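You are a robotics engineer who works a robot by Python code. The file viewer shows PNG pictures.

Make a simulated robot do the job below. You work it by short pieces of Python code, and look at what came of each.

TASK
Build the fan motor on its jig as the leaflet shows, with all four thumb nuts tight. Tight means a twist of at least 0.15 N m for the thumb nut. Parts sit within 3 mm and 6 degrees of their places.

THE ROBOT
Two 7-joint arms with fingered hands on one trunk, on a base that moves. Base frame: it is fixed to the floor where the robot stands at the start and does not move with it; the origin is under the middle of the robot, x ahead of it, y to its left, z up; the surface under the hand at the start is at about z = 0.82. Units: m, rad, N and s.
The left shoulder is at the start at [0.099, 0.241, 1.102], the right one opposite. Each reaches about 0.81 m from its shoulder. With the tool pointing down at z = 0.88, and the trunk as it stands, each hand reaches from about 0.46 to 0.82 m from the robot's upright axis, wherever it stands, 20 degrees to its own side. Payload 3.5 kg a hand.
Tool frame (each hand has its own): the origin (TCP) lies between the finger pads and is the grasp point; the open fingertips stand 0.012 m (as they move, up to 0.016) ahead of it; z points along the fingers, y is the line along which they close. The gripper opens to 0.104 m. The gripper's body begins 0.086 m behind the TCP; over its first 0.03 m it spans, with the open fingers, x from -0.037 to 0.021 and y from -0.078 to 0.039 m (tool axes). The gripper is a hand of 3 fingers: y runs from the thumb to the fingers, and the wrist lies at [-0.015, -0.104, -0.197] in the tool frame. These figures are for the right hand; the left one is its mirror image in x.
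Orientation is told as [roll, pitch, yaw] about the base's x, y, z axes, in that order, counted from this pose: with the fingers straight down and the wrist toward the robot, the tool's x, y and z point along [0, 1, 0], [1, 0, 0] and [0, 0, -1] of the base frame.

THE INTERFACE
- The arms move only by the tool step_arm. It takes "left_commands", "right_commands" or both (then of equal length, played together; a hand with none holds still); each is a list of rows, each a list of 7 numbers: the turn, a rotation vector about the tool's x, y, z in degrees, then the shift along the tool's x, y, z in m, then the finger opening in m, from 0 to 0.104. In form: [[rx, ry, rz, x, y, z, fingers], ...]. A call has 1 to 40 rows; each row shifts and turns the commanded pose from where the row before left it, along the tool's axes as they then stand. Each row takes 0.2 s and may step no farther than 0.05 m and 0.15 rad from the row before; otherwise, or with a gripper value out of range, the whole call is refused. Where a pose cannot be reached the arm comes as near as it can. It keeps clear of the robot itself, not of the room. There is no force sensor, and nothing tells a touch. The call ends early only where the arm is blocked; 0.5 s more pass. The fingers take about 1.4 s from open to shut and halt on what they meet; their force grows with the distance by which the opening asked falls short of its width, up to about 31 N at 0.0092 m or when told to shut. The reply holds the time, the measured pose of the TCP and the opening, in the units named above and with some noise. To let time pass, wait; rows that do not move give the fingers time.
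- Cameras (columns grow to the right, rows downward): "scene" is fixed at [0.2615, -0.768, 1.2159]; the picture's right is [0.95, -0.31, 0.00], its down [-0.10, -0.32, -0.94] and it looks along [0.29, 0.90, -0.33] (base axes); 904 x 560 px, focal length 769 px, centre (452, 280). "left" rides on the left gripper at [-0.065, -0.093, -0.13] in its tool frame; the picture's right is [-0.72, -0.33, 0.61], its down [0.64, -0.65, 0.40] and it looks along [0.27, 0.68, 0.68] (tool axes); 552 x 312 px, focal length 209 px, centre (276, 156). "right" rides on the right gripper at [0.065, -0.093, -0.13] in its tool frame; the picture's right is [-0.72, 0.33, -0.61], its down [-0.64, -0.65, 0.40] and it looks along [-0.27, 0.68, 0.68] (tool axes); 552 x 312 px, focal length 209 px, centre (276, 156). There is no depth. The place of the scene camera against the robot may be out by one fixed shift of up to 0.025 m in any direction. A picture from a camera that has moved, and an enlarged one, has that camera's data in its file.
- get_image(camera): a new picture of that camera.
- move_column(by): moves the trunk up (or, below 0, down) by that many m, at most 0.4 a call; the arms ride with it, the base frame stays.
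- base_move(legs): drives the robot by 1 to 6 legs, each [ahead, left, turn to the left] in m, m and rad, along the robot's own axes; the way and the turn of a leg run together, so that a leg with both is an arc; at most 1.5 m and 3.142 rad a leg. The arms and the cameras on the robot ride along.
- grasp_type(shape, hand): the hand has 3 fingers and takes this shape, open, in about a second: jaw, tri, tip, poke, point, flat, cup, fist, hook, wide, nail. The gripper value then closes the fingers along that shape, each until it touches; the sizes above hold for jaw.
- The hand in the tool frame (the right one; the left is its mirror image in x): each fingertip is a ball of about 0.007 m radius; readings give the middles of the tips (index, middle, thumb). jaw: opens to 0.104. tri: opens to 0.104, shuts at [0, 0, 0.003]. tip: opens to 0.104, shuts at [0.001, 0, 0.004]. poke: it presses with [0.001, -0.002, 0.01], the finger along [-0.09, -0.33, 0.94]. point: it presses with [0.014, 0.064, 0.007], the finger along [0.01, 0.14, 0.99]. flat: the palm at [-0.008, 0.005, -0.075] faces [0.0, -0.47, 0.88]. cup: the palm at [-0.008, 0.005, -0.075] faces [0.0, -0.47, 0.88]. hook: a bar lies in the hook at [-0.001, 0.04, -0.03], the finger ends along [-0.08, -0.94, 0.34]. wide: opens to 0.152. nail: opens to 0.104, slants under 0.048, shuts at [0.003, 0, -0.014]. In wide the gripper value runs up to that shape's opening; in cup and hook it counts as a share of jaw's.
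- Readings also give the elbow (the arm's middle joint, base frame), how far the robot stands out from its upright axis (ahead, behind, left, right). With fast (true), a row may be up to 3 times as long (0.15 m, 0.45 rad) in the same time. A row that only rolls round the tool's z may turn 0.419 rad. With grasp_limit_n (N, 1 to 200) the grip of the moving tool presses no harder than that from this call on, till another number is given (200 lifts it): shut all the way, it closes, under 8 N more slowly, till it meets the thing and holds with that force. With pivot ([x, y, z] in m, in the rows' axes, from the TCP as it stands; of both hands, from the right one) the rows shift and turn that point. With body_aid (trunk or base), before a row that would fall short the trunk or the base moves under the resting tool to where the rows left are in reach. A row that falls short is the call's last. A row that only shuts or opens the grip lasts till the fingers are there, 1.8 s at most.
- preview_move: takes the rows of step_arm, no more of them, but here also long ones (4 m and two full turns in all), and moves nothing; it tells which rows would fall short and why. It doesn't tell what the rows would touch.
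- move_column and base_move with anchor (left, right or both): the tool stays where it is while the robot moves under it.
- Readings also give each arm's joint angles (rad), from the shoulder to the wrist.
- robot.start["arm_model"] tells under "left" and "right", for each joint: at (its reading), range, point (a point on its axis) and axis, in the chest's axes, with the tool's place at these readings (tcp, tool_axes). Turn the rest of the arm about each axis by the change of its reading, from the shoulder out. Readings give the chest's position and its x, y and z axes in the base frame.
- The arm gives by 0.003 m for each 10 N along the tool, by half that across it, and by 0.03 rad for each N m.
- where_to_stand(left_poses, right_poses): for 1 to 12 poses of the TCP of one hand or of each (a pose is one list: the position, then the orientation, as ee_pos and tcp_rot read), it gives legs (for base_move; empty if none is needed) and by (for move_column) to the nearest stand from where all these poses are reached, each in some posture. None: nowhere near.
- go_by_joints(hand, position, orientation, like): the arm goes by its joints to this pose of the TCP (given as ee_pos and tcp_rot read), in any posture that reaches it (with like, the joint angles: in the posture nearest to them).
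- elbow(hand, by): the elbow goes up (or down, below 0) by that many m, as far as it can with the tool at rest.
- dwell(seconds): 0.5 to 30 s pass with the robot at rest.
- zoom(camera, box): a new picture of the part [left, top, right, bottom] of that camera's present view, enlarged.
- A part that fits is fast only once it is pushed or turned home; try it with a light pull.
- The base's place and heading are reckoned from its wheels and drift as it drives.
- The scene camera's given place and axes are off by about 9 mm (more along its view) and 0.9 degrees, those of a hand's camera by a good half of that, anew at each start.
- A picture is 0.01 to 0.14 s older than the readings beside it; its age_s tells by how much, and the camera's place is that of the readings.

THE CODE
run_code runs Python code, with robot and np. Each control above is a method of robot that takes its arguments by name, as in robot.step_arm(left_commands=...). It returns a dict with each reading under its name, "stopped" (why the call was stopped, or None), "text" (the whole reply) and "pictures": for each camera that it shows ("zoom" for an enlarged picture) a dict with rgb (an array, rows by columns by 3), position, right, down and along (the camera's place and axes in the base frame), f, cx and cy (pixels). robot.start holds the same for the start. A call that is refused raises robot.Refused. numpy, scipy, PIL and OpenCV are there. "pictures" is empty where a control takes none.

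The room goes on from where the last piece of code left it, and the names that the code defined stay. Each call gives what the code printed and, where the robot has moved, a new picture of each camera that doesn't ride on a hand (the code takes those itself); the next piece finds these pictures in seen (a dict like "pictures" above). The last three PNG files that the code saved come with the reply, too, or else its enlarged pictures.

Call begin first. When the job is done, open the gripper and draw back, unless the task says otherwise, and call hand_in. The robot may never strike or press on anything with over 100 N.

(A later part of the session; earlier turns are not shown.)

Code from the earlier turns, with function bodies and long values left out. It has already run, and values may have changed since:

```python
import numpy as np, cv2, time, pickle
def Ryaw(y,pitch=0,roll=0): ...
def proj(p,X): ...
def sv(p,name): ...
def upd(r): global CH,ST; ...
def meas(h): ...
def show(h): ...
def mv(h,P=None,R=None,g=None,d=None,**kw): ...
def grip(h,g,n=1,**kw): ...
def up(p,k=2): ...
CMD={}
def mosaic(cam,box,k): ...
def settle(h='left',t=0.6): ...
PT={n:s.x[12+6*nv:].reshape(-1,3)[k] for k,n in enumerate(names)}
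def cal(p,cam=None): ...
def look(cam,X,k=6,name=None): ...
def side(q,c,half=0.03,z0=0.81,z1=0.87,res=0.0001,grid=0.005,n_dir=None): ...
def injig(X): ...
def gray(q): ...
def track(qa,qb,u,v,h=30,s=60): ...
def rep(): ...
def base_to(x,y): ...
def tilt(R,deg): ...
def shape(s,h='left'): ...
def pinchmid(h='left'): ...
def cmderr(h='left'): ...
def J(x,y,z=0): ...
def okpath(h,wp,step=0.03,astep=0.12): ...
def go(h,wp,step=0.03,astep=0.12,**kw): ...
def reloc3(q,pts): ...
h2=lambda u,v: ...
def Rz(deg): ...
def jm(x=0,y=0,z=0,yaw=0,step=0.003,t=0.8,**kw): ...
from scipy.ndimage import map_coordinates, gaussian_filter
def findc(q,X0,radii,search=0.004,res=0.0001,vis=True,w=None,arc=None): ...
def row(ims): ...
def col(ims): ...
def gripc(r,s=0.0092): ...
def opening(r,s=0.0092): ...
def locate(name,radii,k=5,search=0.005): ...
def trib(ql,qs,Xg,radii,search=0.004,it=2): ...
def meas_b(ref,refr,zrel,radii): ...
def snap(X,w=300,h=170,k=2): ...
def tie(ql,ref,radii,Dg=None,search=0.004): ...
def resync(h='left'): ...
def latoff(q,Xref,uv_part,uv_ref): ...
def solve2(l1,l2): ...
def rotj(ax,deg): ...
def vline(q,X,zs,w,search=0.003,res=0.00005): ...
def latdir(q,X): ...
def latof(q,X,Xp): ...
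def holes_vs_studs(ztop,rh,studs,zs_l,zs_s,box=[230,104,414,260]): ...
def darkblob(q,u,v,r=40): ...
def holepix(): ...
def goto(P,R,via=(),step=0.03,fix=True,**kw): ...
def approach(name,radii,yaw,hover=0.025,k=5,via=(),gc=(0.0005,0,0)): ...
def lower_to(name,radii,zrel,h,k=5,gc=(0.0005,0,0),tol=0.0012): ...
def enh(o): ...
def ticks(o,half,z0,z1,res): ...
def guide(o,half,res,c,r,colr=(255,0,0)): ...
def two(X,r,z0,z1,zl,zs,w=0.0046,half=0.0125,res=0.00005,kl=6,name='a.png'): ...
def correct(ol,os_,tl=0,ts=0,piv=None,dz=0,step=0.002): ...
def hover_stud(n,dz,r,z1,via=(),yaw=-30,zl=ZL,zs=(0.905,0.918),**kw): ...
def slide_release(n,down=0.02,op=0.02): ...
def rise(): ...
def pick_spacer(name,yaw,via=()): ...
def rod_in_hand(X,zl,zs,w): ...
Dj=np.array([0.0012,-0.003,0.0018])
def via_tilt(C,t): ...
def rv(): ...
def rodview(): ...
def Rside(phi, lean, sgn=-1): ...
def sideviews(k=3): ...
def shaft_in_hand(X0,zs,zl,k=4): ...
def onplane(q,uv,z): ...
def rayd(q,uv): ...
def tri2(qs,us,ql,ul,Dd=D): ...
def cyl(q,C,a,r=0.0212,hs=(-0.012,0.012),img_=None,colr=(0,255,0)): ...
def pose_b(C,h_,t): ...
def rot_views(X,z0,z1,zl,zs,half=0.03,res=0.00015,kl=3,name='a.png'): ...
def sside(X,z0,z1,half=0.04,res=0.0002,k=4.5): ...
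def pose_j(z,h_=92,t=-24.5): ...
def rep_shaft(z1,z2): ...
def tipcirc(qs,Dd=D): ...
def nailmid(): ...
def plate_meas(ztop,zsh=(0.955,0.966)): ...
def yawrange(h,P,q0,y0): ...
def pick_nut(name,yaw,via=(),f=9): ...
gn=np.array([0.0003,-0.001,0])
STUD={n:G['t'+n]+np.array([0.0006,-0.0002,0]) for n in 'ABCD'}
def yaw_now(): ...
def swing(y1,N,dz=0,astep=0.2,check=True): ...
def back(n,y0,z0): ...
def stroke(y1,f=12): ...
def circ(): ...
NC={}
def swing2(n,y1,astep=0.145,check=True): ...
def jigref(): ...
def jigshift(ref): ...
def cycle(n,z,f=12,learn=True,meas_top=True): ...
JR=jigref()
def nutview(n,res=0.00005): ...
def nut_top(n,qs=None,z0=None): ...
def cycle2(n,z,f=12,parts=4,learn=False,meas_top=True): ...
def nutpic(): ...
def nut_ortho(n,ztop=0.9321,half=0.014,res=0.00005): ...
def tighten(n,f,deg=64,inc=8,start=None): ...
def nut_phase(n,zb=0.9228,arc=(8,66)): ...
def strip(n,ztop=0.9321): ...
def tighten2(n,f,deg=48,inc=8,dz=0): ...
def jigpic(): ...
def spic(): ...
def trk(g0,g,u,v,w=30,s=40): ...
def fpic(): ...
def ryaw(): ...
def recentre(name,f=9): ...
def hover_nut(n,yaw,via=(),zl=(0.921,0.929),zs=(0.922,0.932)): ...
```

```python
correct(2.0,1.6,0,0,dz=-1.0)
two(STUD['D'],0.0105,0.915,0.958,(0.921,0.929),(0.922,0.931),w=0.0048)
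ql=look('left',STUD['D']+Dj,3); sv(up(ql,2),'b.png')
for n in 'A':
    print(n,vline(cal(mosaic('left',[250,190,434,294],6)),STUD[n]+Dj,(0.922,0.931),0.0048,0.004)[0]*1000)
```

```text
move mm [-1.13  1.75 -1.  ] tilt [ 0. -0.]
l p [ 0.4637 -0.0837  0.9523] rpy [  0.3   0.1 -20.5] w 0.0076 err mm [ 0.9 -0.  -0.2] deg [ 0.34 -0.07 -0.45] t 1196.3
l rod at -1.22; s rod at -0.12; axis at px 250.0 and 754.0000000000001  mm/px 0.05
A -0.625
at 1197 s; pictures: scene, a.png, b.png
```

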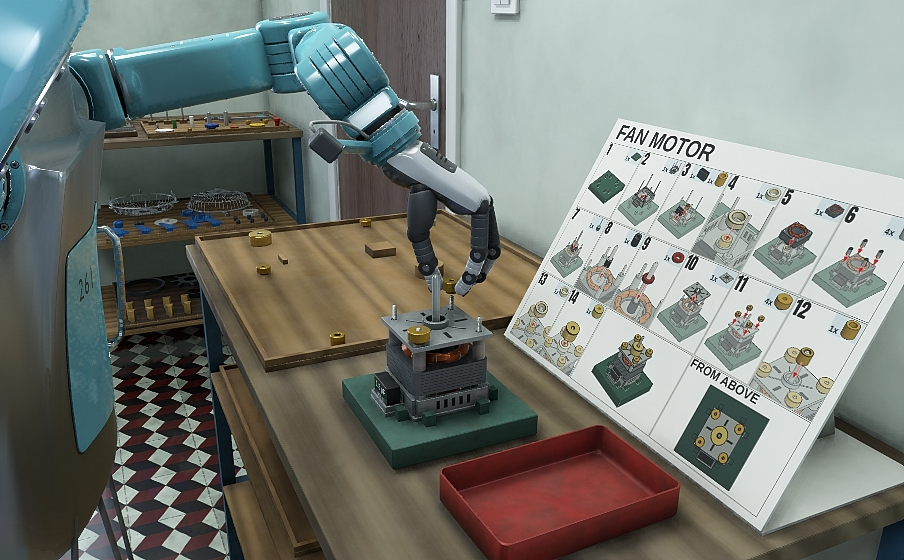

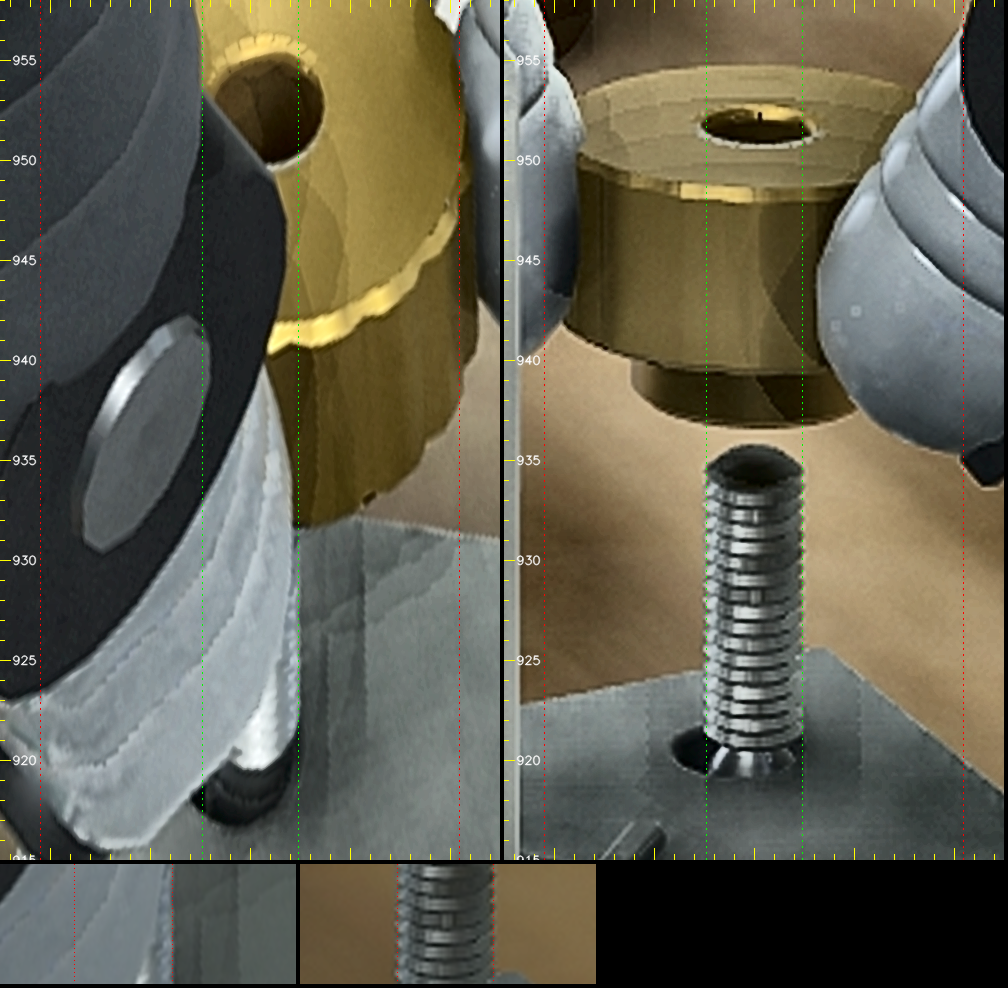

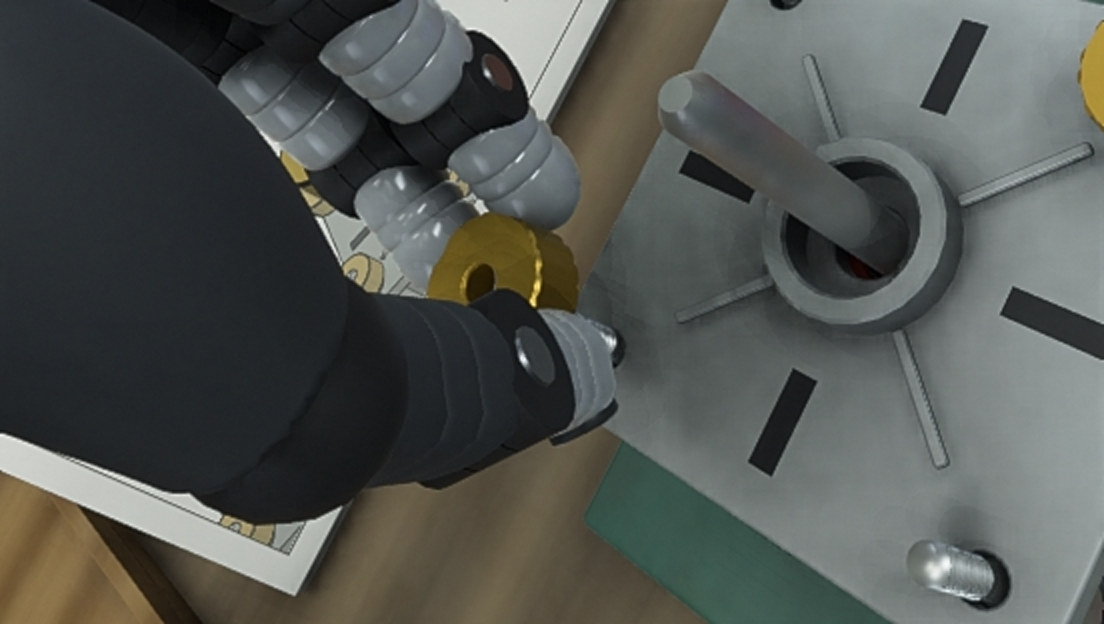

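```python
def slide_nut(n,look_=True):
    zs=[]; ims=[]
    for dz in (-0.003,-0.004,-0.004,-0.004):
        mv('left',d=[0,0,dz],step=0.0013,quiet=True); settle(t=0.5); P=meas('left')[0]
        print(np.round(P,4),'lag',round((P[2]-CMD['left'][0][2])*1000,1),ST['left_fingertips']); ims.append(nutview2(n))
        if P[2]-CMD['left'][0][2]>lag0+0.0028: print('stopped early'); break
    sv(row(ims),'c.png')
def nutview2(n,res=0.0001):
    T=STUD[n]; qs=look('scene',np.r_[T[:2],0.935],6)
    return ticks(enh(side(qs,T,0.018,0.912,0.955,res,None)),0.018,0.912,0.955,res)
correct(0.8,0.1,0,0,dz=-1.5); lag0=meas('left')[0][2]-CMD['left'][0][2]
two(STUD['D'],0.0105,0.915,0.958,(0.921,0.929),(0.922,0.931),w=0.0048)
slide_nut('D')
```

```text
move mm [ 0.17  0.88 -1.5 ] tilt [ 0. -0.]
l p [ 0.4639 -0.083   0.951 ] rpy [  0.3   0.1 -20.5] w 0.0076 err mm [ 0.9 -0.2 -0. ] deg [ 0.34 -0.07 -0.45] t 1197.6
l rod at -0.88; s rod at -0.12; axis at px 250.0 and 754.0000000000001  mm/px 0.05
[ 0.4634 -0.0842  0.9476] lag -0.4 [[-0.0084, 0.0119, 0.0036], [0.0085, 0.0148, 0.0045], [-0.0001, -0.0143, 0.0047]]
[ 0.4629 -0.083   0.9439] lag -0.1 [[-0.0095, 0.0101, 0.0039], [0.0085, 0.0148, 0.0045], [-0.0001, -0.0143, 0.0047]]
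[ 0.4636 -0.0837  0.9399] lag -0.1 [[-0.0095, 0.0101, 0.0039], [0.0085, 0.0148, 0.0045], [-0.0001, -0.0143, 0.0047]]
[ 0.4636 -0.0833  0.9369] lag 0.9 [[-0.0095, 0.0101, 0.0039], [0.0085, 0.0148, 0.0045], [-0.0001, -0.0143, 0.0047]]
at 1204 s; pictures: scene, a.png, c.png
```

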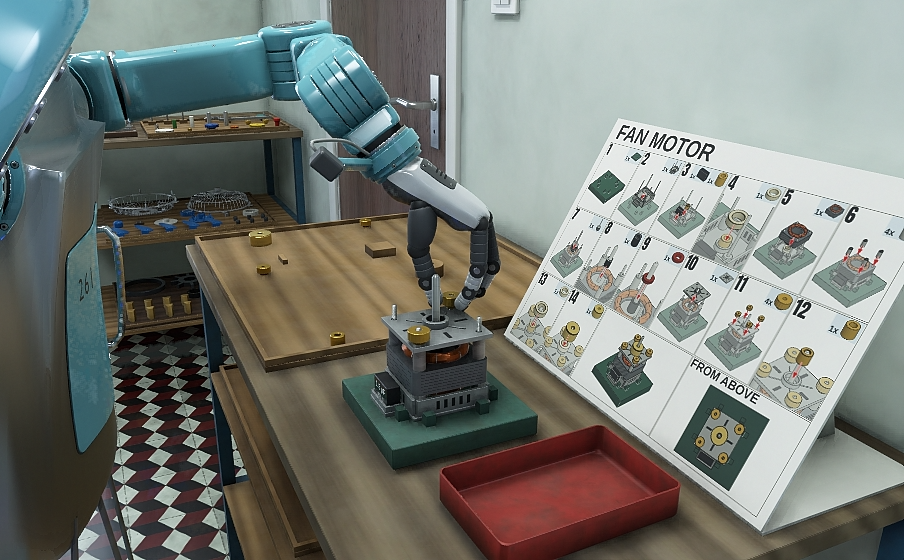

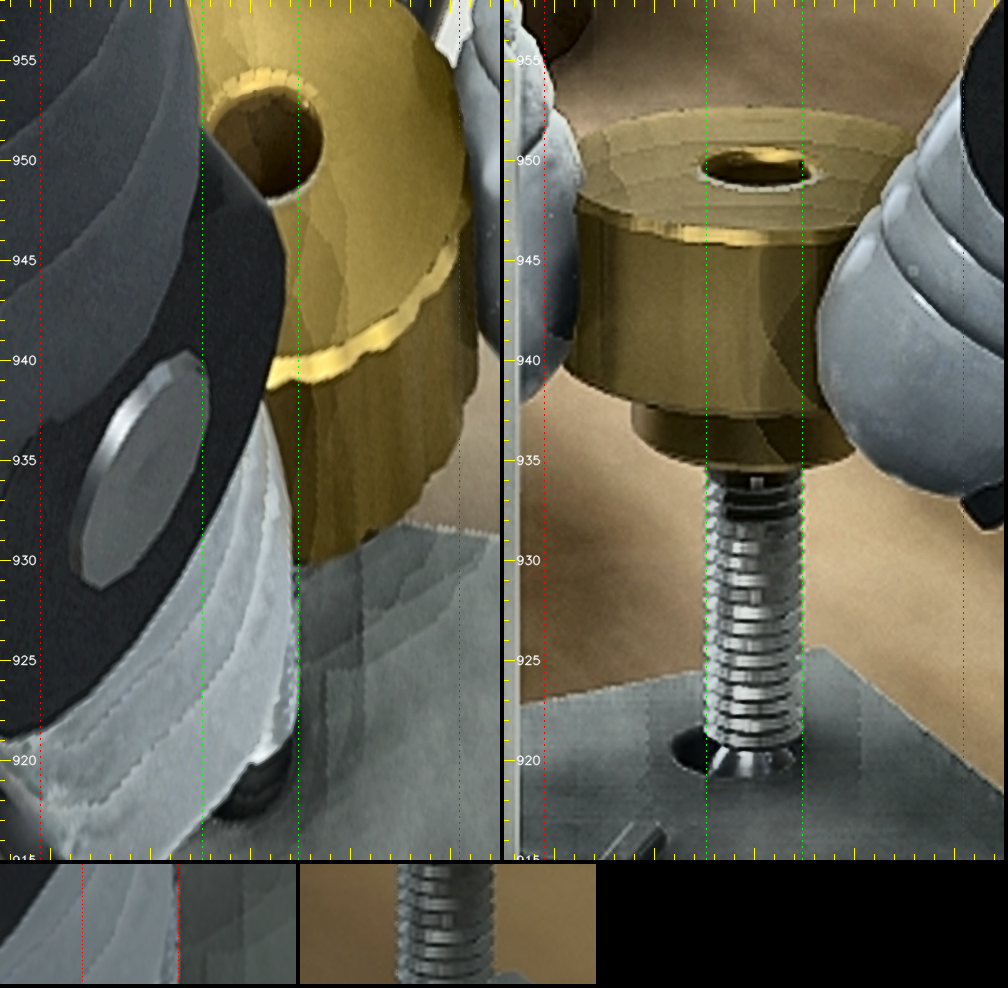

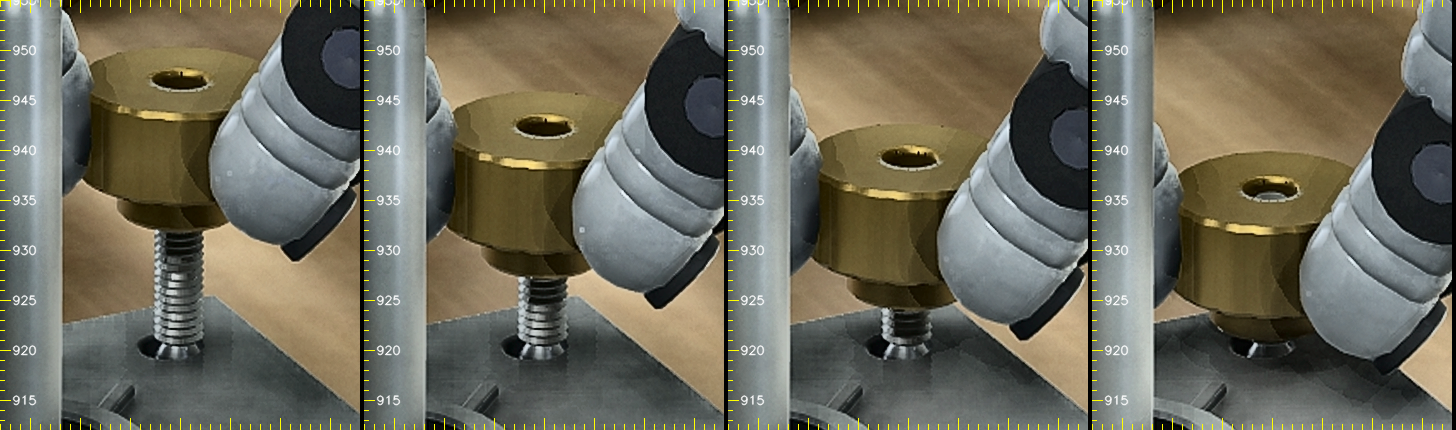

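```python
def tipstate():
    t=np.array(ST['left_fingertips']); return t[1,1]-t[0,1], t[2,0], np.linalg.norm(t[2,:2]-t[:2,:2].mean(0))
def close_centred(n,f,tol=0.0018):
    a0,a1,N0,N1=NC[n]
    for k in range(4):
        grip('left',0.0,grasp_limit_n=min(f,8)); c=circ()-gn
        if abs(c[0])<tol and abs(c[1])<0.0028: break
        e=CMD['left'][1]@c*0.7; N0[:2]+=e[:2]
        if k==0 and n not in SEEN: N1[:2]+=e[:2]
        grip('left',0.029); mv('left',N0-Ryaw(a0)@gn,Ryaw(a0),quiet=True,step=0.003); settle(t=0.5); print('[regrip %s]'%np.round(c[:2]*1000,1),end='')
    SEEN.add(n)
    if f>8: grip('left',0.0,grasp_limit_n=f)
    return c
SEEN={'B'}
def run_stroke(n,z,f=9,press=0.0,part=30,a_end=None,top=True):
    a0,a1,N0,N1=NC[n]; a_end=a1 if a_end is None else a_end
    c0=close_centred(n,f); e0=CMD['left'][1]@c0; s0=tipstate(); k=int(np.ceil((a0-a_end)/part)); bad=False
    N0[2]-=press; N1[2]-=press
    for i in range(1,k+1):
        swing2(n,a0+(a_end-a0)*i/k,check=False); s=tipstate()
        if ST['stopped'] or abs(s[0])>0.0065 or abs(s[1])>0.0035 or s[2]<0.0235: bad=True; break
    N0[2]+=press; N1[2]+=press
    c1=circ()-gn; e1=CMD['left'][1]@c1; zz=meas('left')[0][2]; yend=yaw_now()
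    grip('left',0.029); swing2(n,a0,check=False); settle(t=0.5)
    N0[:2]+=0.35*e0[:2]
    if not bad and a_end==a1: N1[:2]+=0.35*e1[:2]
    txt='to %.0f c0 %s c1 %s state %s z %.4f'%(yend,np.round(c0[:2]*1000,1),np.round(c1[:2]*1000,1),np.round(np.array(s)*1000,1),zz)
    if top: z,l,qs=nut_top(n,z0=z); txt+=' top %.5f lat %.2f'%(z,l*1000)
    print(txt,'BAD' if bad else ''); return z,bad
N=CMD['left'][0]+CMD['left'][1]@(gn+0.8*(circ()-gn)); N[2]=0.9355+ (CMD['left'][0][2]-meas('left')[0][2]+0.0009)
NC['D']=[12,-78,N.copy(),N.copy()]
grip('left',0.029); mv('left',N-Ryaw(-20)@gn,Ryaw(-20),quiet=True,step=0.003); swing2('D',-78); swing2('D',12); settle(t=0.5); show('left')
z,l,qs=nut_top('D',z0=0.936); print(z,l); ims=[nutview2('D')]
for i in range(3):
    z,bad=run_stroke('D',z,press=0.0015); ims.append(nutview2('D'))
    if bad: break
sv(row(ims),'a.png')
```

```text
l p [ 0.4653 -0.0802  0.935 ] rpy [ 0.1 -0.1 11.3] w 0.0278 err mm [ 0.2  0.9 -0.5] deg [ 0.08 -0.1  -0.66] t 1211.2
0.9361956429761567 -0.0003679635213236142
to -78 c0 [-0.3  0.7] c1 [0.5 0.2] state [ 0.6  0.1 27.6] z 0.9357 top 0.93591 lat -0.40 
to -78 c0 [-1.1  0.6] c1 [-0.6  0.4] state [-1.1  0.4 28.8] z 0.9343 top 0.93572 lat -0.58 
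to -78 c0 [-0.9  0.6] c1 [-0.2  0.2] state [ 0.6  1.4 27.1] z 0.9336 top 0.93544 lat -1.03
at 1241 s; pictures: scene, a.png
```

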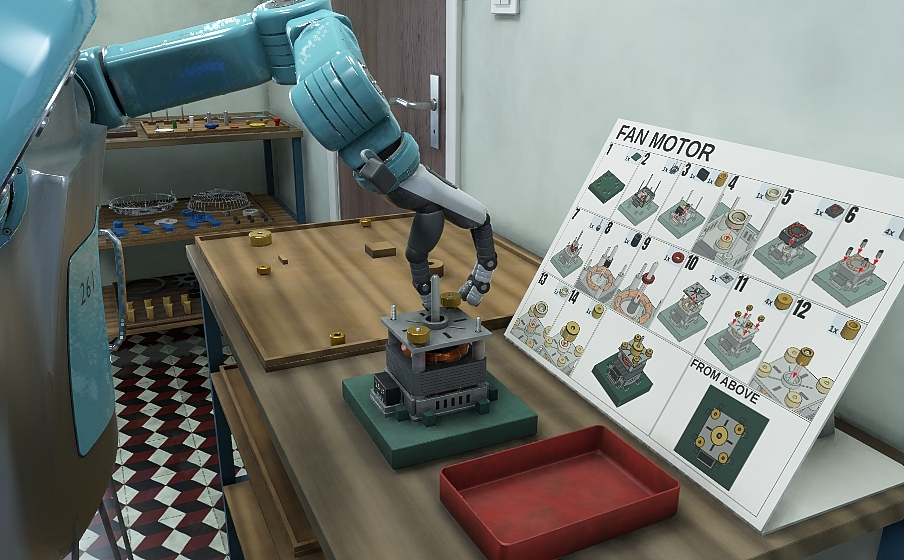

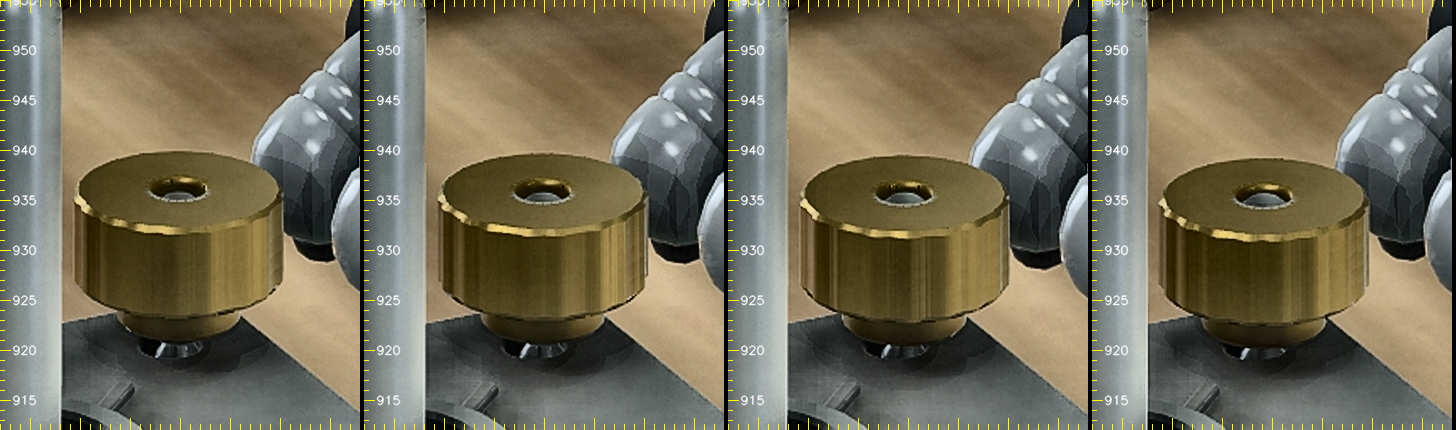

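```python
NC['D'][2][2]-=0.0005; NC['D'][3][2]-=0.0005
for i in range(12):
    z,bad=run_stroke('D',z)
    if bad or z<0.9330: break
sv(nutview2('D',0.00007),'a.png'); print(jigshift(JR))
```

```text
to -78 c0 [-0.1  0.2] c1 [0.9 0.5] state [ 1.4  0.2 28.1] z 0.9354 top 0.93520 lat -1.06 
to -78 c0 [0. 1.] c1 [-0.7  0.4] state [ 0.1  0.  29. ] z 0.9349 top 0.93496 lat -0.65 
to -78 c0 [-0.6  0.6] c1 [-0.7  0.8] state [ 0.5 -0.4 27.3] z 0.9355 top 0.93481 lat -1.24 
to -78 c0 [-1.4 -1.4] c1 [-0.3 -0.9] state [ 0.1  0.5 28.6] z 0.9349 top 0.93458 lat -1.28 
to -78 c0 [-0.5 -2.4] c1 [-0.  -1.5] state [ 0.9  0.6 27.9] z 0.9353 top 0.93437 lat -1.50 
to -78 c0 [ 0.8 -0.7] c1 [ 0.4 -0.3] state [ 1.6  0.1 29.2] z 0.9347 top 0.93420 lat -1.43 
to -78 c0 [0.5 0.1] c1 [0.4 1.4] state [ 1.1  1.5 27.9] z 0.9338 top 0.93404 lat -1.02 
to -78 c0 [1.3 1.3] c1 [2. 1.] state [ 3.5  1.6 27.7] z 0.9341 top 0.93371 lat -0.05 
to -78 c0 [-1.1  0.6] c1 [-0.2  0.9] state [-0.2  0.9 28.6] z 0.9360 top 0.93347 lat -0.01 
to -78 c0 [-1.   1.7] c1 [-0.2  1. ] state [-0.5  0.2 27.1] z 0.9360 top 0.93315 lat 0.05 
to -78 c0 [-1.4  1. ] c1 [-0.8  0.4] state [-1.4  0.3 28.7] z 0.9351 top 0.93293 lat -0.14 
[(0, 0), (0, 0)]
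at 1351 s; pictures: scene, a.png
```

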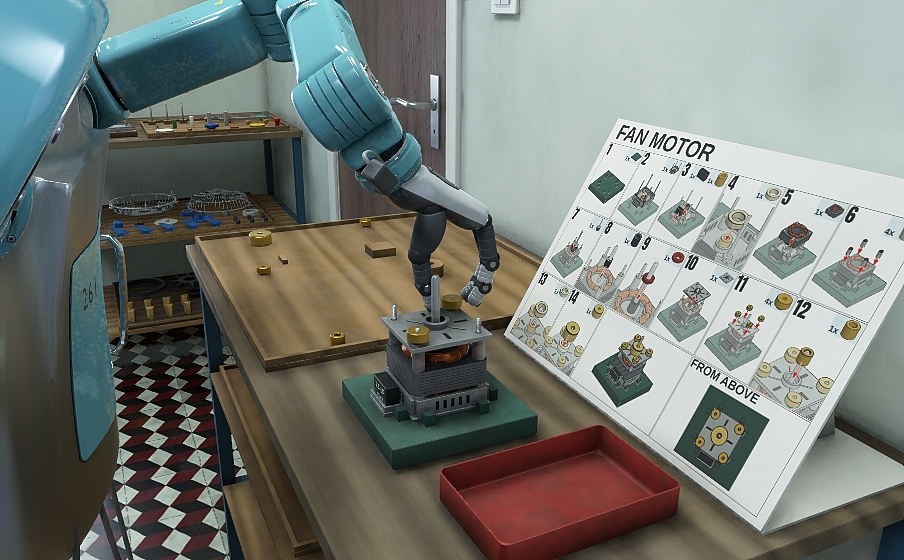

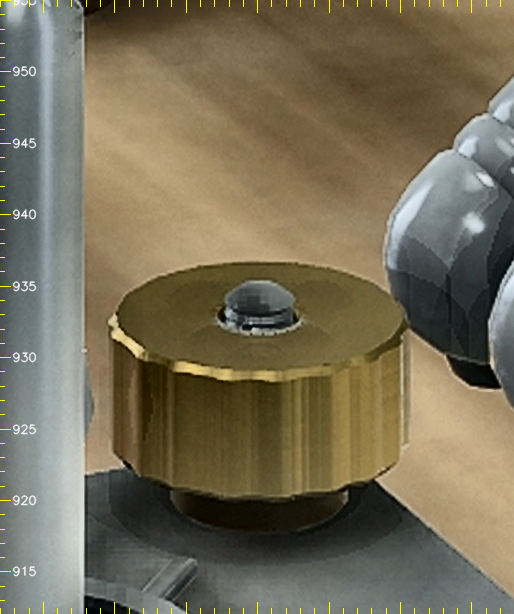

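```python
def phase_top(n,ztop=0.9325,arc=(-15,70),ql=None):
    X0=np.r_[STUD[n][:2],ztop]+Dj; ql=ql or look('left',X0-[0,0,0.003],6)
    X,a=findc(ql,X0,[0.0098],0.0035)
    d=ql['position'][:2]-X[:2]; az=np.degrees(np.arctan2(d[1],d[0]))
    def polar(Xc,th,rr):
        Pts=np.zeros((len(rr),len(th),3)); Pts[...,0]=Xc[0]+np.outer(rr,np.cos(th)); Pts[...,1]=Xc[1]+np.outer(rr,np.sin(th)); Pts[...,2]=Xc[2]
        uv=proj(ql,Pts).astype(np.float32)-0.5; return cv2.remap(np.asarray(ql['rgb']).astype(np.uint8),uv[...,0],uv[...,1],cv2.INTER_CUBIC)
    def fit(th,re):
        t=th-th.mean(); A=np.c_[np.cos(18*th),np.sin(18*th),np.ones_like(t),t,t*t]; w=np.ones(len(t))
        for j in range(6):
            c=np.linalg.lstsq(A*w[:,None],re*w,rcond=None)[0]; r_=re-A@c; w=1/(1+(r_/0.00015)**2)
        return np.degrees(np.arctan2(c[1],c[0]))/18%20,np.hypot(c[0],c[1])/(1.5*np.median(np.abs(r_))+1e-9)
    th=np.radians(az+np.arange(arc[0],arc[1],0.5)); rr=np.arange(0.0092,0.0116,0.00002); im=polar(X,th,rr)
    g=gaussian_filter(np.log(im[...,1].astype(float)+10),(3,1.5)); gr=-np.gradient(g,axis=0); w=np.maximum(gr-0.5*gr.max(0),0); p1,q1=fit(th,(w*rr[:,None]).sum(0)/w.sum(0))
    th2=np.radians(az+np.arange(0,66,0.5)); rr2=np.arange(0.0085,0.0125,0.00004); im2=polar(X-[0,0,0.0091],th2,rr2); f=im2.astype(float)
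    yel=gaussian_filter((f[...,0]-f[...,2])/(f[...,0]+f[...,2]+8),1); m=np.minimum.accumulate(np.clip((yel-0.28)/0.2,0,1),0); p2,q2=fit(th2,rr2[0]+m.sum(0)*0.00004)
    return np.array([p1,p2]),np.round([q1,q2],1),col([im,np.pad(im2,((0,0),(30,im.shape[1]-im2.shape[1]-30),(0,0)))])
def tight_stroke(n,f,deg=16,parts=2,p0=None):
    a0,a1,N0,N1=NC[n]
    if p0 is None: p0=phase_top(n)
    c0=close_centred(n,f,tol=0.0015); t0=np.array(ST['left_fingertips']); bad=False
    for i in range(1,parts+1):
        swing2(n,a0-deg*i/parts,check=False); s=tipstate()
        if ST['stopped'] or abs(s[0])>0.006 or abs(s[1])>0.0045 or s[2]<0.0225: bad=True; break
    t1=np.array(ST['left_fingertips']); P=meas('left')[0]; lag=ryaw()-yaw_now()
    grip('left',0.029); lag2=ryaw()-yaw_now(); swing2(n,a0+3,check=False); swing2(n,a0,check=False); settle(t=0.5); p1=phase_top(n)
    N0[:2]+=0.3*(Ryaw(a0)@c0)[:2]; d=(p0[0]-p1[0]+3)%20-3
    print('%s f %d turned %s q %s c0 %s dx %s state %s z %.4f spring %.2f'%(n,f,np.round(d,1),p1[1],np.round(c0[:2]*1000,1),np.round((t1-t0)[:,0]*1000,1),np.round(np.array(s)*1000,1),P[2],(lag-lag2+180)%360-180),'BAD' if bad else '')
    return d,p1,bad
NC['D'][2][2]-=0.0005; NC['D'][3][2]-=0.0005; mv('left',NC['D'][2]-Ryaw(12)@gn,Ryaw(12),quiet=True); settle(t=0.5)
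p=phase_top('D'); ims=[p[2]]
for i in range(8):
    d,p,bad=tight_stroke('D',10,p0=p); ims.append(p[2])
    if bad: break
sv(row(ims),'a.png'); print(nut_top('D',z0=0.9327)[:2])
```

```text
D f 10 turned [16.9  3.2] q [4.7 0.6] c0 [-0.   0.4] dx [-0.4  0.   0. ] state [-0.5  0.  29.3] z 0.9341 spring 0.29 
D f 10 turned [8.2 1.4] q [5.7 0.5] c0 [ 1.1 -0.8] dx [ 0.   0.7 -1.1] state [ 1.6 -0.4 29.2] z 0.9335 spring 0.00 
D f 10 turned [14.8  1.8] q [5.  0.5] c0 [0.1 0.8] dx [ 0.   1.3 -0.7] state [ 1.7 -0.5 27.7] z 0.9353 spring 0.17 
D f 10 turned [ 9.3 -0.7] q [4.8 0.5] c0 [-0.5  1. ] dx [ 0.   0.6 -1.3] state [-0.7 -1.2 27. ] z 0.9340 spring 0.00 
D f 10 turned [5.5 0.2] q [3.3 0.5] c0 [1.2 1.7] dx [0.2 0.9 0. ] state [-0.9 -0.8 27.7] z 0.9343 spring 0.06 
D f 10 turned [4.  1.7] q [4.5 0.5] c0 [0.1 0.4] dx [ 0.9  1.2 -1.1] state [ 0.3 -0.9 29. ] z 0.9354 spring 0.00 
D f 10 turned [10.9 -1.4] q [4.4 0.5] c0 [ 0. -0.] dx [ 0.2  0.  -0.4] state [ 0.9 -0.4 27.4] z 0.9360 spring 0.00 
D f 10 turned [6.1 2.2] q [2.6 0.5] c0 [ 0.7 -0.6] dx [ 0.   1.  -0.7] state [ 0.1 -0.6 27.8] z 0.9347 spring 0.00 
(np.float64(0.9327849481965977), np.float64(3.648618835554796e-05))
at 1407 s; pictures: scene, a.png
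```

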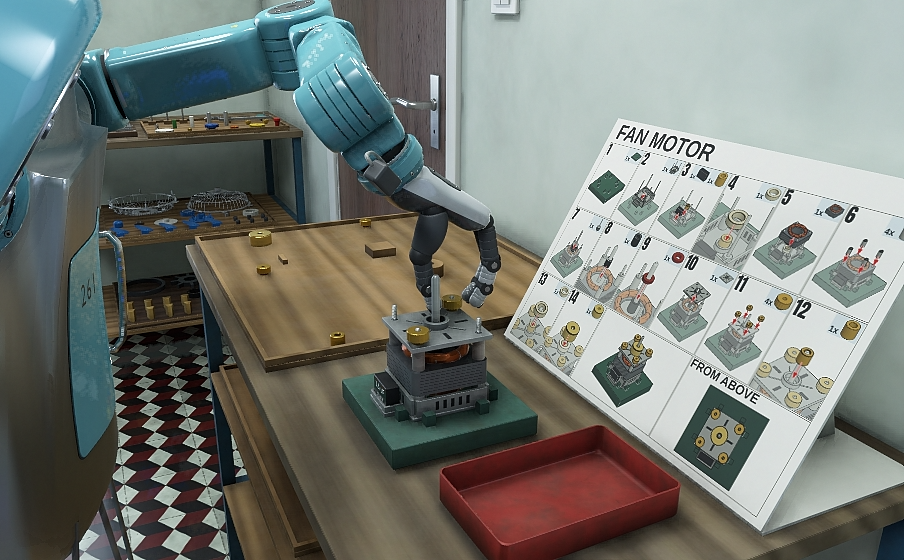

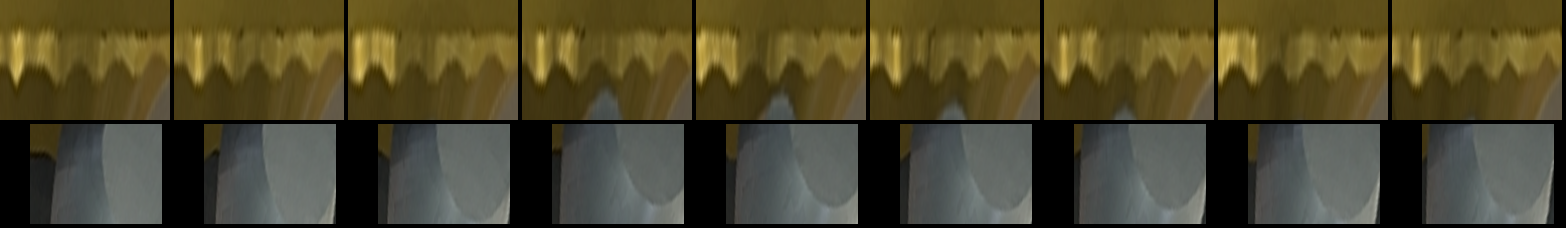

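```python
NC['D'][2][2]-=0.0005; NC['D'][3][2]-=0.0005; mv('left',NC['D'][2]-Ryaw(12)@gn,Ryaw(12),quiet=True); settle(t=0.5)
p=phase_top('D'); ims=[p[2][:120]]
for i in range(8):
    d,p,bad=tight_stroke('D',14,deg=20,p0=p); ims.append(p[2][:120])
    if bad: break
sv(row(ims),'a.png'); print(nut_top('D',z0=0.9327)[:2])
```

```text
D f 14 turned [8.4 1.4] q [3.6 0.5] c0 [ 0.7 -1.4] dx [ 0.8  1.  -1.3] state [-0.2 -1.2 27.7] z 0.9331 spring 0.00 
D f 14 turned [ 6.1 13.4] q [2.1 0.6] c0 [-0.4 -1.7] dx [-2.4  0.4  1.5] state [-0.5  0.9 27.9] z 0.9338 spring 0.06 
D f 14 turned [16.   0.7] q [1.3 0.6] c0 [-0.4 -0.5] dx [ 0.1 -0.7 -0.5] state [ 1.3 -0.5 26.4] z 0.9329 spring 0.06 
D f 14 turned [3.3 1.3] q [1.4 0.5] c0 [0.1 1.1] dx [-0.5  0.3  0.7] state [ 1.   0.3 19. ] z 0.9332 spring 0.00 BAD
(np.float64(0.932748165400167), np.float64(6.600866401447444e-05))
at 1435 s; pictures: scene, a.png
```

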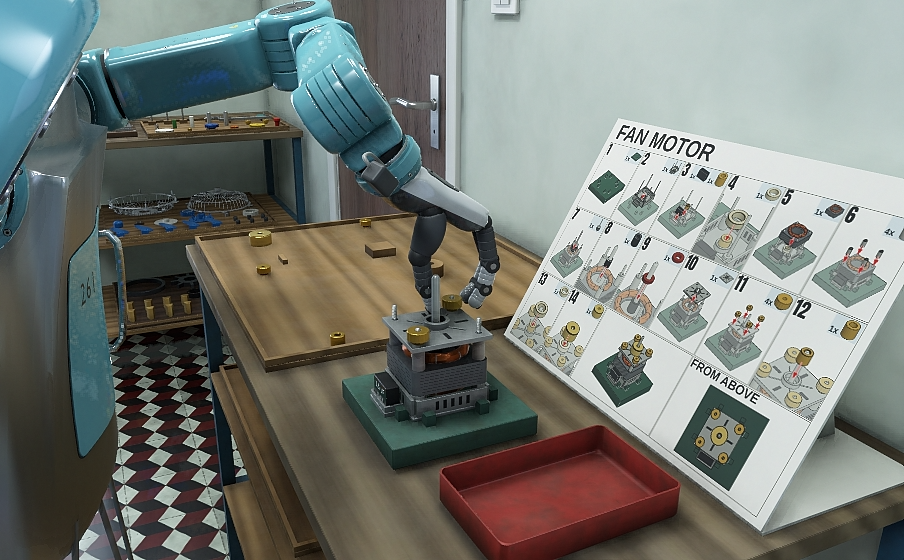

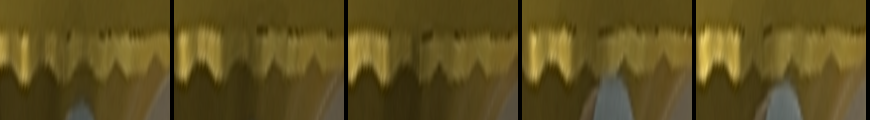

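```python
def stage(n,tag):
    t=np.array(ST['left_fingertips']); P,R=meas('left'); print(tag,np.round(t.ravel()*1000,1),np.round(P,4),'w',ST['left_grip_width'],'yaw %.2f'%(ryaw()-yaw_now()))
    qs=look('scene',np.r_[STUD[n][:2],0.935],6); u,v=proj(qs,np.r_[STUD[n][:2],0.932]).astype(int)
    return col([qs['rgb'][v-130:v+110,u-140:u+200],np.pad(nutpic(),((0,0),(0,60),(0,0)))])
n='D'; ims=[stage(n,'open')]
grip('left',0.0,grasp_limit_n=8); ims.append(stage(n,'8N'))
grip('left',0.0,grasp_limit_n=14); ims.append(stage(n,'14N'))
swing2(n,2,check=False); ims.append(stage(n,'10deg'))
if tipstate()[2]>0.0225: swing2(n,-8,check=False); ims.append(stage(n,'20deg'))
grip('left',0.029); swing2(n,12,check=False); settle(t=0.5)
sv(row(ims),'a.png')
```

```text
open [ -9.3  21.4   4.1   9.1  20.6   4.2  -0.1 -21.6   2.9] [ 0.4665 -0.083   0.9331] w 0.0275 yaw -0.60
8N [ -9.3  12.6   4.1   8.9  12.8   3.2  -0.3 -15.7   2. ] [ 0.4665 -0.0831  0.9329] w 0.0158 yaw -0.66
14N [ -9.4  11.1   3.9   9.2  12.8   4.   -0.3 -15.7   2. ] [ 0.4668 -0.0834  0.9339] w 0.0143 yaw -0.60
10deg [ -7.9  11.2   4.5   9.7  12.4   2.9  -1.1 -16.2   3.3] [ 0.467  -0.0833  0.9339] w 0.0141 yaw -0.74
20deg [ -7.9  11.2   4.5   8.4  10.8   3.   -1.7 -16.2   2.8] [ 0.4672 -0.0831  0.9339] w 0.0141 yaw -0.77
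at 1441 s; pictures: scene, a.png
```

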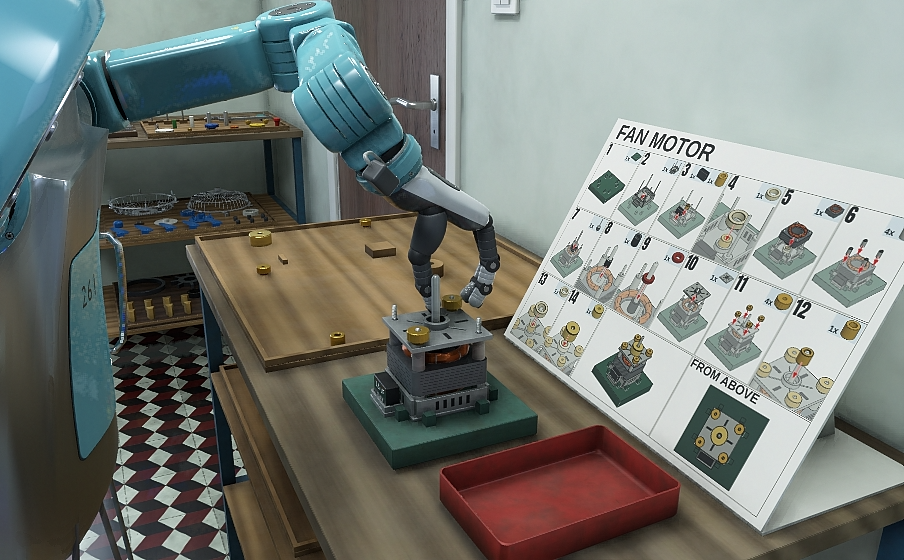

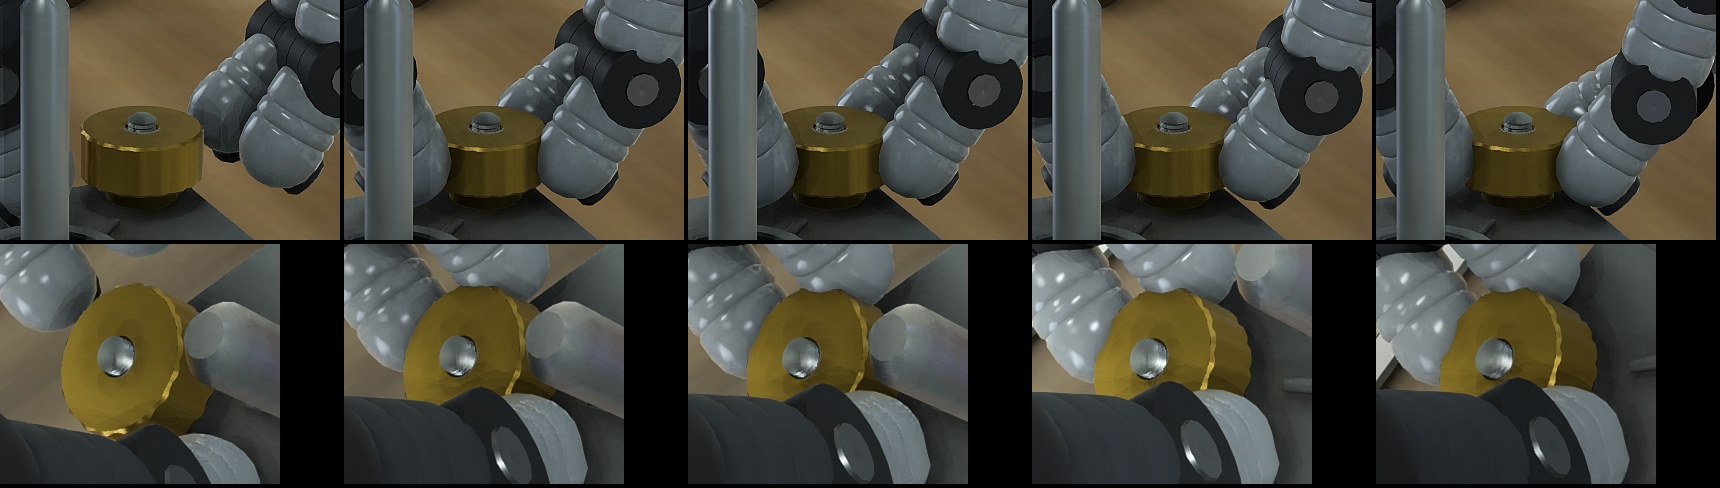

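```python
NC['D'][2][2]+=0.0005; NC['D'][3][2]+=0.0005; mv('left',NC['D'][2]-Ryaw(12)@gn,Ryaw(12),quiet=True); settle(t=0.5)
p=phase_top('D',arc=(-25,25)); 
_pt=phase_top
def phase_top(n,**k): return _pt(n,arc=ARC.get(n,(-15,70)),**k)
ARC={'D':(-22,60)}
p=phase_top('D'); ims=[p[2][:120]]; print(p[:2])
for i in range(6):
    d,p,bad=tight_stroke('D',20,deg=20,p0=p); ims.append(p[2][:120])
    if bad: break
sv(row(ims),'a.png'); print(nut_top('D',z0=0.9327)[:2])
```

```text
Traceback (most recent call last):
  File "code206", line 2, in <module>
    p=phase_top('D',arc=(-25,25));
  File "code203", line 17, in phase_top
    return np.array([p1,p2]),np.round([q1,q2],1),col([im,np.pad(im2,((0,0),(30,im.shape[1]-im2.shape[1]-30),(0,0)))])
                                                         ~~~~~~^^^^^^^^^^^^^^^^^^^^^^^^^^^^^^^^^^^^^^^^^^^^^^^^^^^^
ValueError: index can't contain negative values
at 1442 s; pictures: scene, 2772_zoom.png
```

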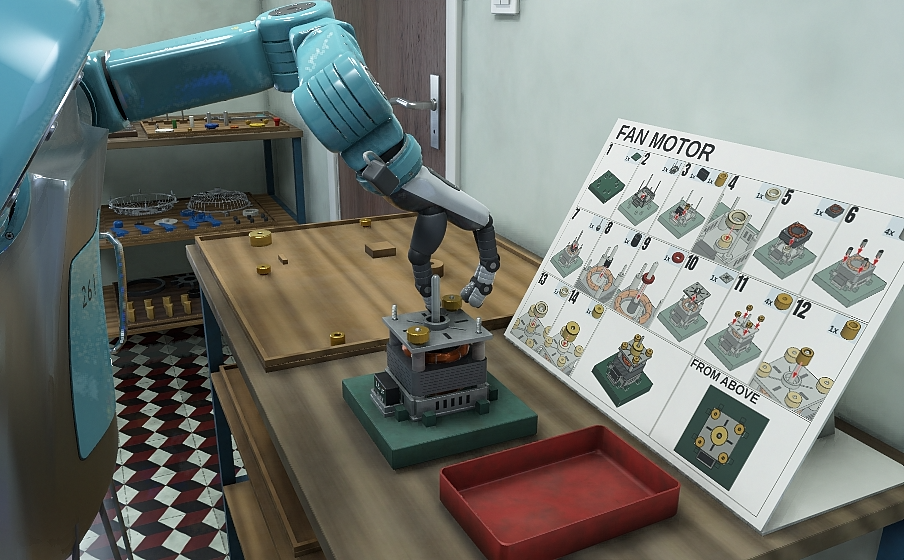

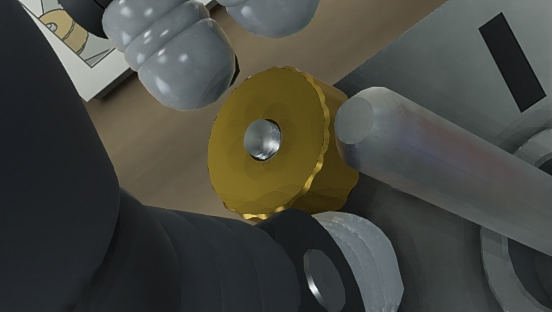

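```python
def set_start(n,a):
    a0,a1,N0,N1=NC[n]; s=(a-a0)/(a1-a0); NC[n]=[a,a1,N0+(N1-N0)*s,N1]; swing2(n,a); settle(t=0.5)
set_start('D',-15)
p=phase_top('D'); ims=[p[2]]; print(p[:2])
for i in range(6):
    d,p,bad=tight_stroke('D',20,deg=20,p0=p); ims.append(p[2])
    if bad: break
sv(row(ims),'a.png'); print(nut_top('D',z0=0.9327)[:2])
```

```text
(array([4.3168, 5.4017]), array([2.5, 1.1]))
D f 20 turned [13.5 12.3] q [0.9 1.9] c0 [-0.3 -0.1] dx [ 0.3  0.  -0.4] state [ 0.4 -1.3 26.3] z 0.9345 spring 0.29 
D f 20 turned [1.9 1.4] q [1.  1.8] c0 [-0.1  0.8] dx [ 0.   2.2 -2.8] state [-1.2 -2.6 24.3] z 0.9347 spring 0.06 
D f 20 turned [6.2 8.7] q [2.  1.7] c0 [-1.1 -0.7] dx [-0.1  0.2 -1.2] state [-1.2 -1.2 26.3] z 0.9336 spring 0.23 
D f 20 turned [4.  2.7] q [1.1 1.4] c0 [0.3 0.1] dx [ 0.3  0.  -2.5] state [ 0.  -1.9 26.6] z 0.9343 spring 0.29 
D f 20 turned [10.1  8.5] q [1.6 2. ] c0 [0.3 1. ] dx [ 0.   0.1 -3. ] state [ 1.1 -3.2 26.1] z 0.9346 spring 0.00 
D f 20 turned [12.9 13.8] q [1.4 1.6] c0 [-0.5  0.8] dx [ 0.2  0.4 -1.1] state [ 1.5 -1.2 27.1] z 0.9353 spring 0.00 
(np.float64(0.9326631944668002), np.float64(2.952661020996059e-05))
at 1487 s; pictures: scene, a.png
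```

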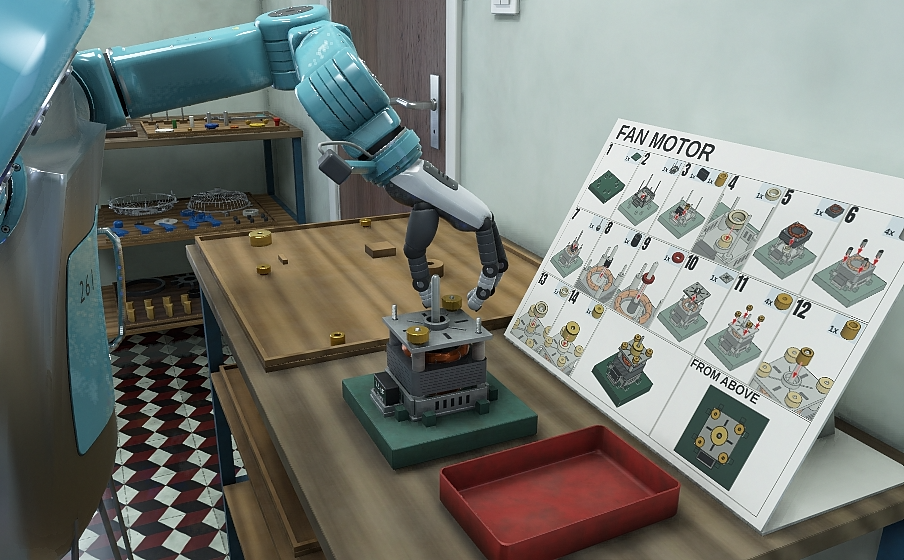

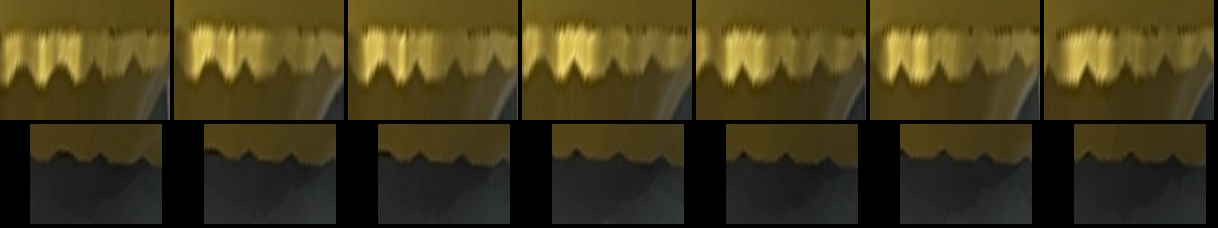

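```python
def tight_run(n,f,k,deg=20,parts=2):
    p=phase_top(n); ims=[p[2]]; ds=[]
    for i in range(k):
        d,p,bad=tight_stroke(n,f,deg=deg,parts=parts,p0=p); ims.append(p[2]); ds.append(d[0])
        if bad: break
        if len(ds)>=3 and max(ds[-3:])<2.5: print('stalled'); break
    sv(row(ims[-10:]),'a.png'); print('sum',round(sum(ds),1),'top',np.round(nut_top(n,z0=0.9325)[:2],5),'jig',jigshift(JR))
tight_run('D',20,9)
```

```text
D f 20 turned [8.9 6.8] q [1.7 2.2] c0 [1.  0.5] dx [ 1.1 -0.1 -0.4] state [ 0.5 -0.6 27.3] z 0.9356 spring 0.17 
D f 20 turned [3.1 4.7] q [1.4 2. ] c0 [ 0.4 -1.3] dx [-0.7  0.3 -2. ] state [-0.3 -1.4 26.7] z 0.9343 spring 0.00 
D f 20 turned [10.5 11.2] q [1.6 1.7] c0 [ 0.1 -1.3] dx [ 0.8  1.2 -1.2] state [-0.5 -2.3 26.6] z 0.9354 spring 0.00 
D f 20 turned [9.5 9. ] q [1.8 2.2] c0 [-0.3  0.9] dx [ 1.1  0.8 -1.9] state [-2.9 -1.9 27.2] z 0.9334 spring 0.17 
[regrip [-2.  -1.2]]D f 20 turned [0.5 1. ] q [1.7 1.7] c0 [0.9 0.8] dx [ 2.6  1.6 -1. ] state [ 1.9 -2.4 26.7] z 0.9345 spring 0.11 
[regrip [1.5 0.5]]D f 20 turned [2.9 2.7] q [1.5 1.5] c0 [ 0.1 -0.2] dx [ 0.  -2.  -3.1] state [-1.9 -2.8 27.2] z 0.9349 spring 0.23 
D f 20 turned [ 1.  -0.1] q [1.8 1.6] c0 [-0.2  0.4] dx [ 0.   0.3 -4. ] state [-2.6 -2.9 25.1] z 0.9339 spring 0.11 
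D f 20 turned [0.9 1.8] q [1.4 2. ] c0 [-1.2 -0.9] dx [ 1.8  0.  -3.7] state [-3.6 -3.2 26. ] z 0.9346 spring 0.00 
D f 20 turned [1.3 0.3] q [1.8 1.5] c0 [-0.1 -0.5] dx [-1.2  0.4 -1.7] state [ 3.3 -1.7 24.6] z 0.9335 spring 0.00 
stalled
sum 38.6 top [ 0.9326 -0.0001] jig [(0, 0), (0, 0)]
at 1557 s; pictures: scene, a.png
```

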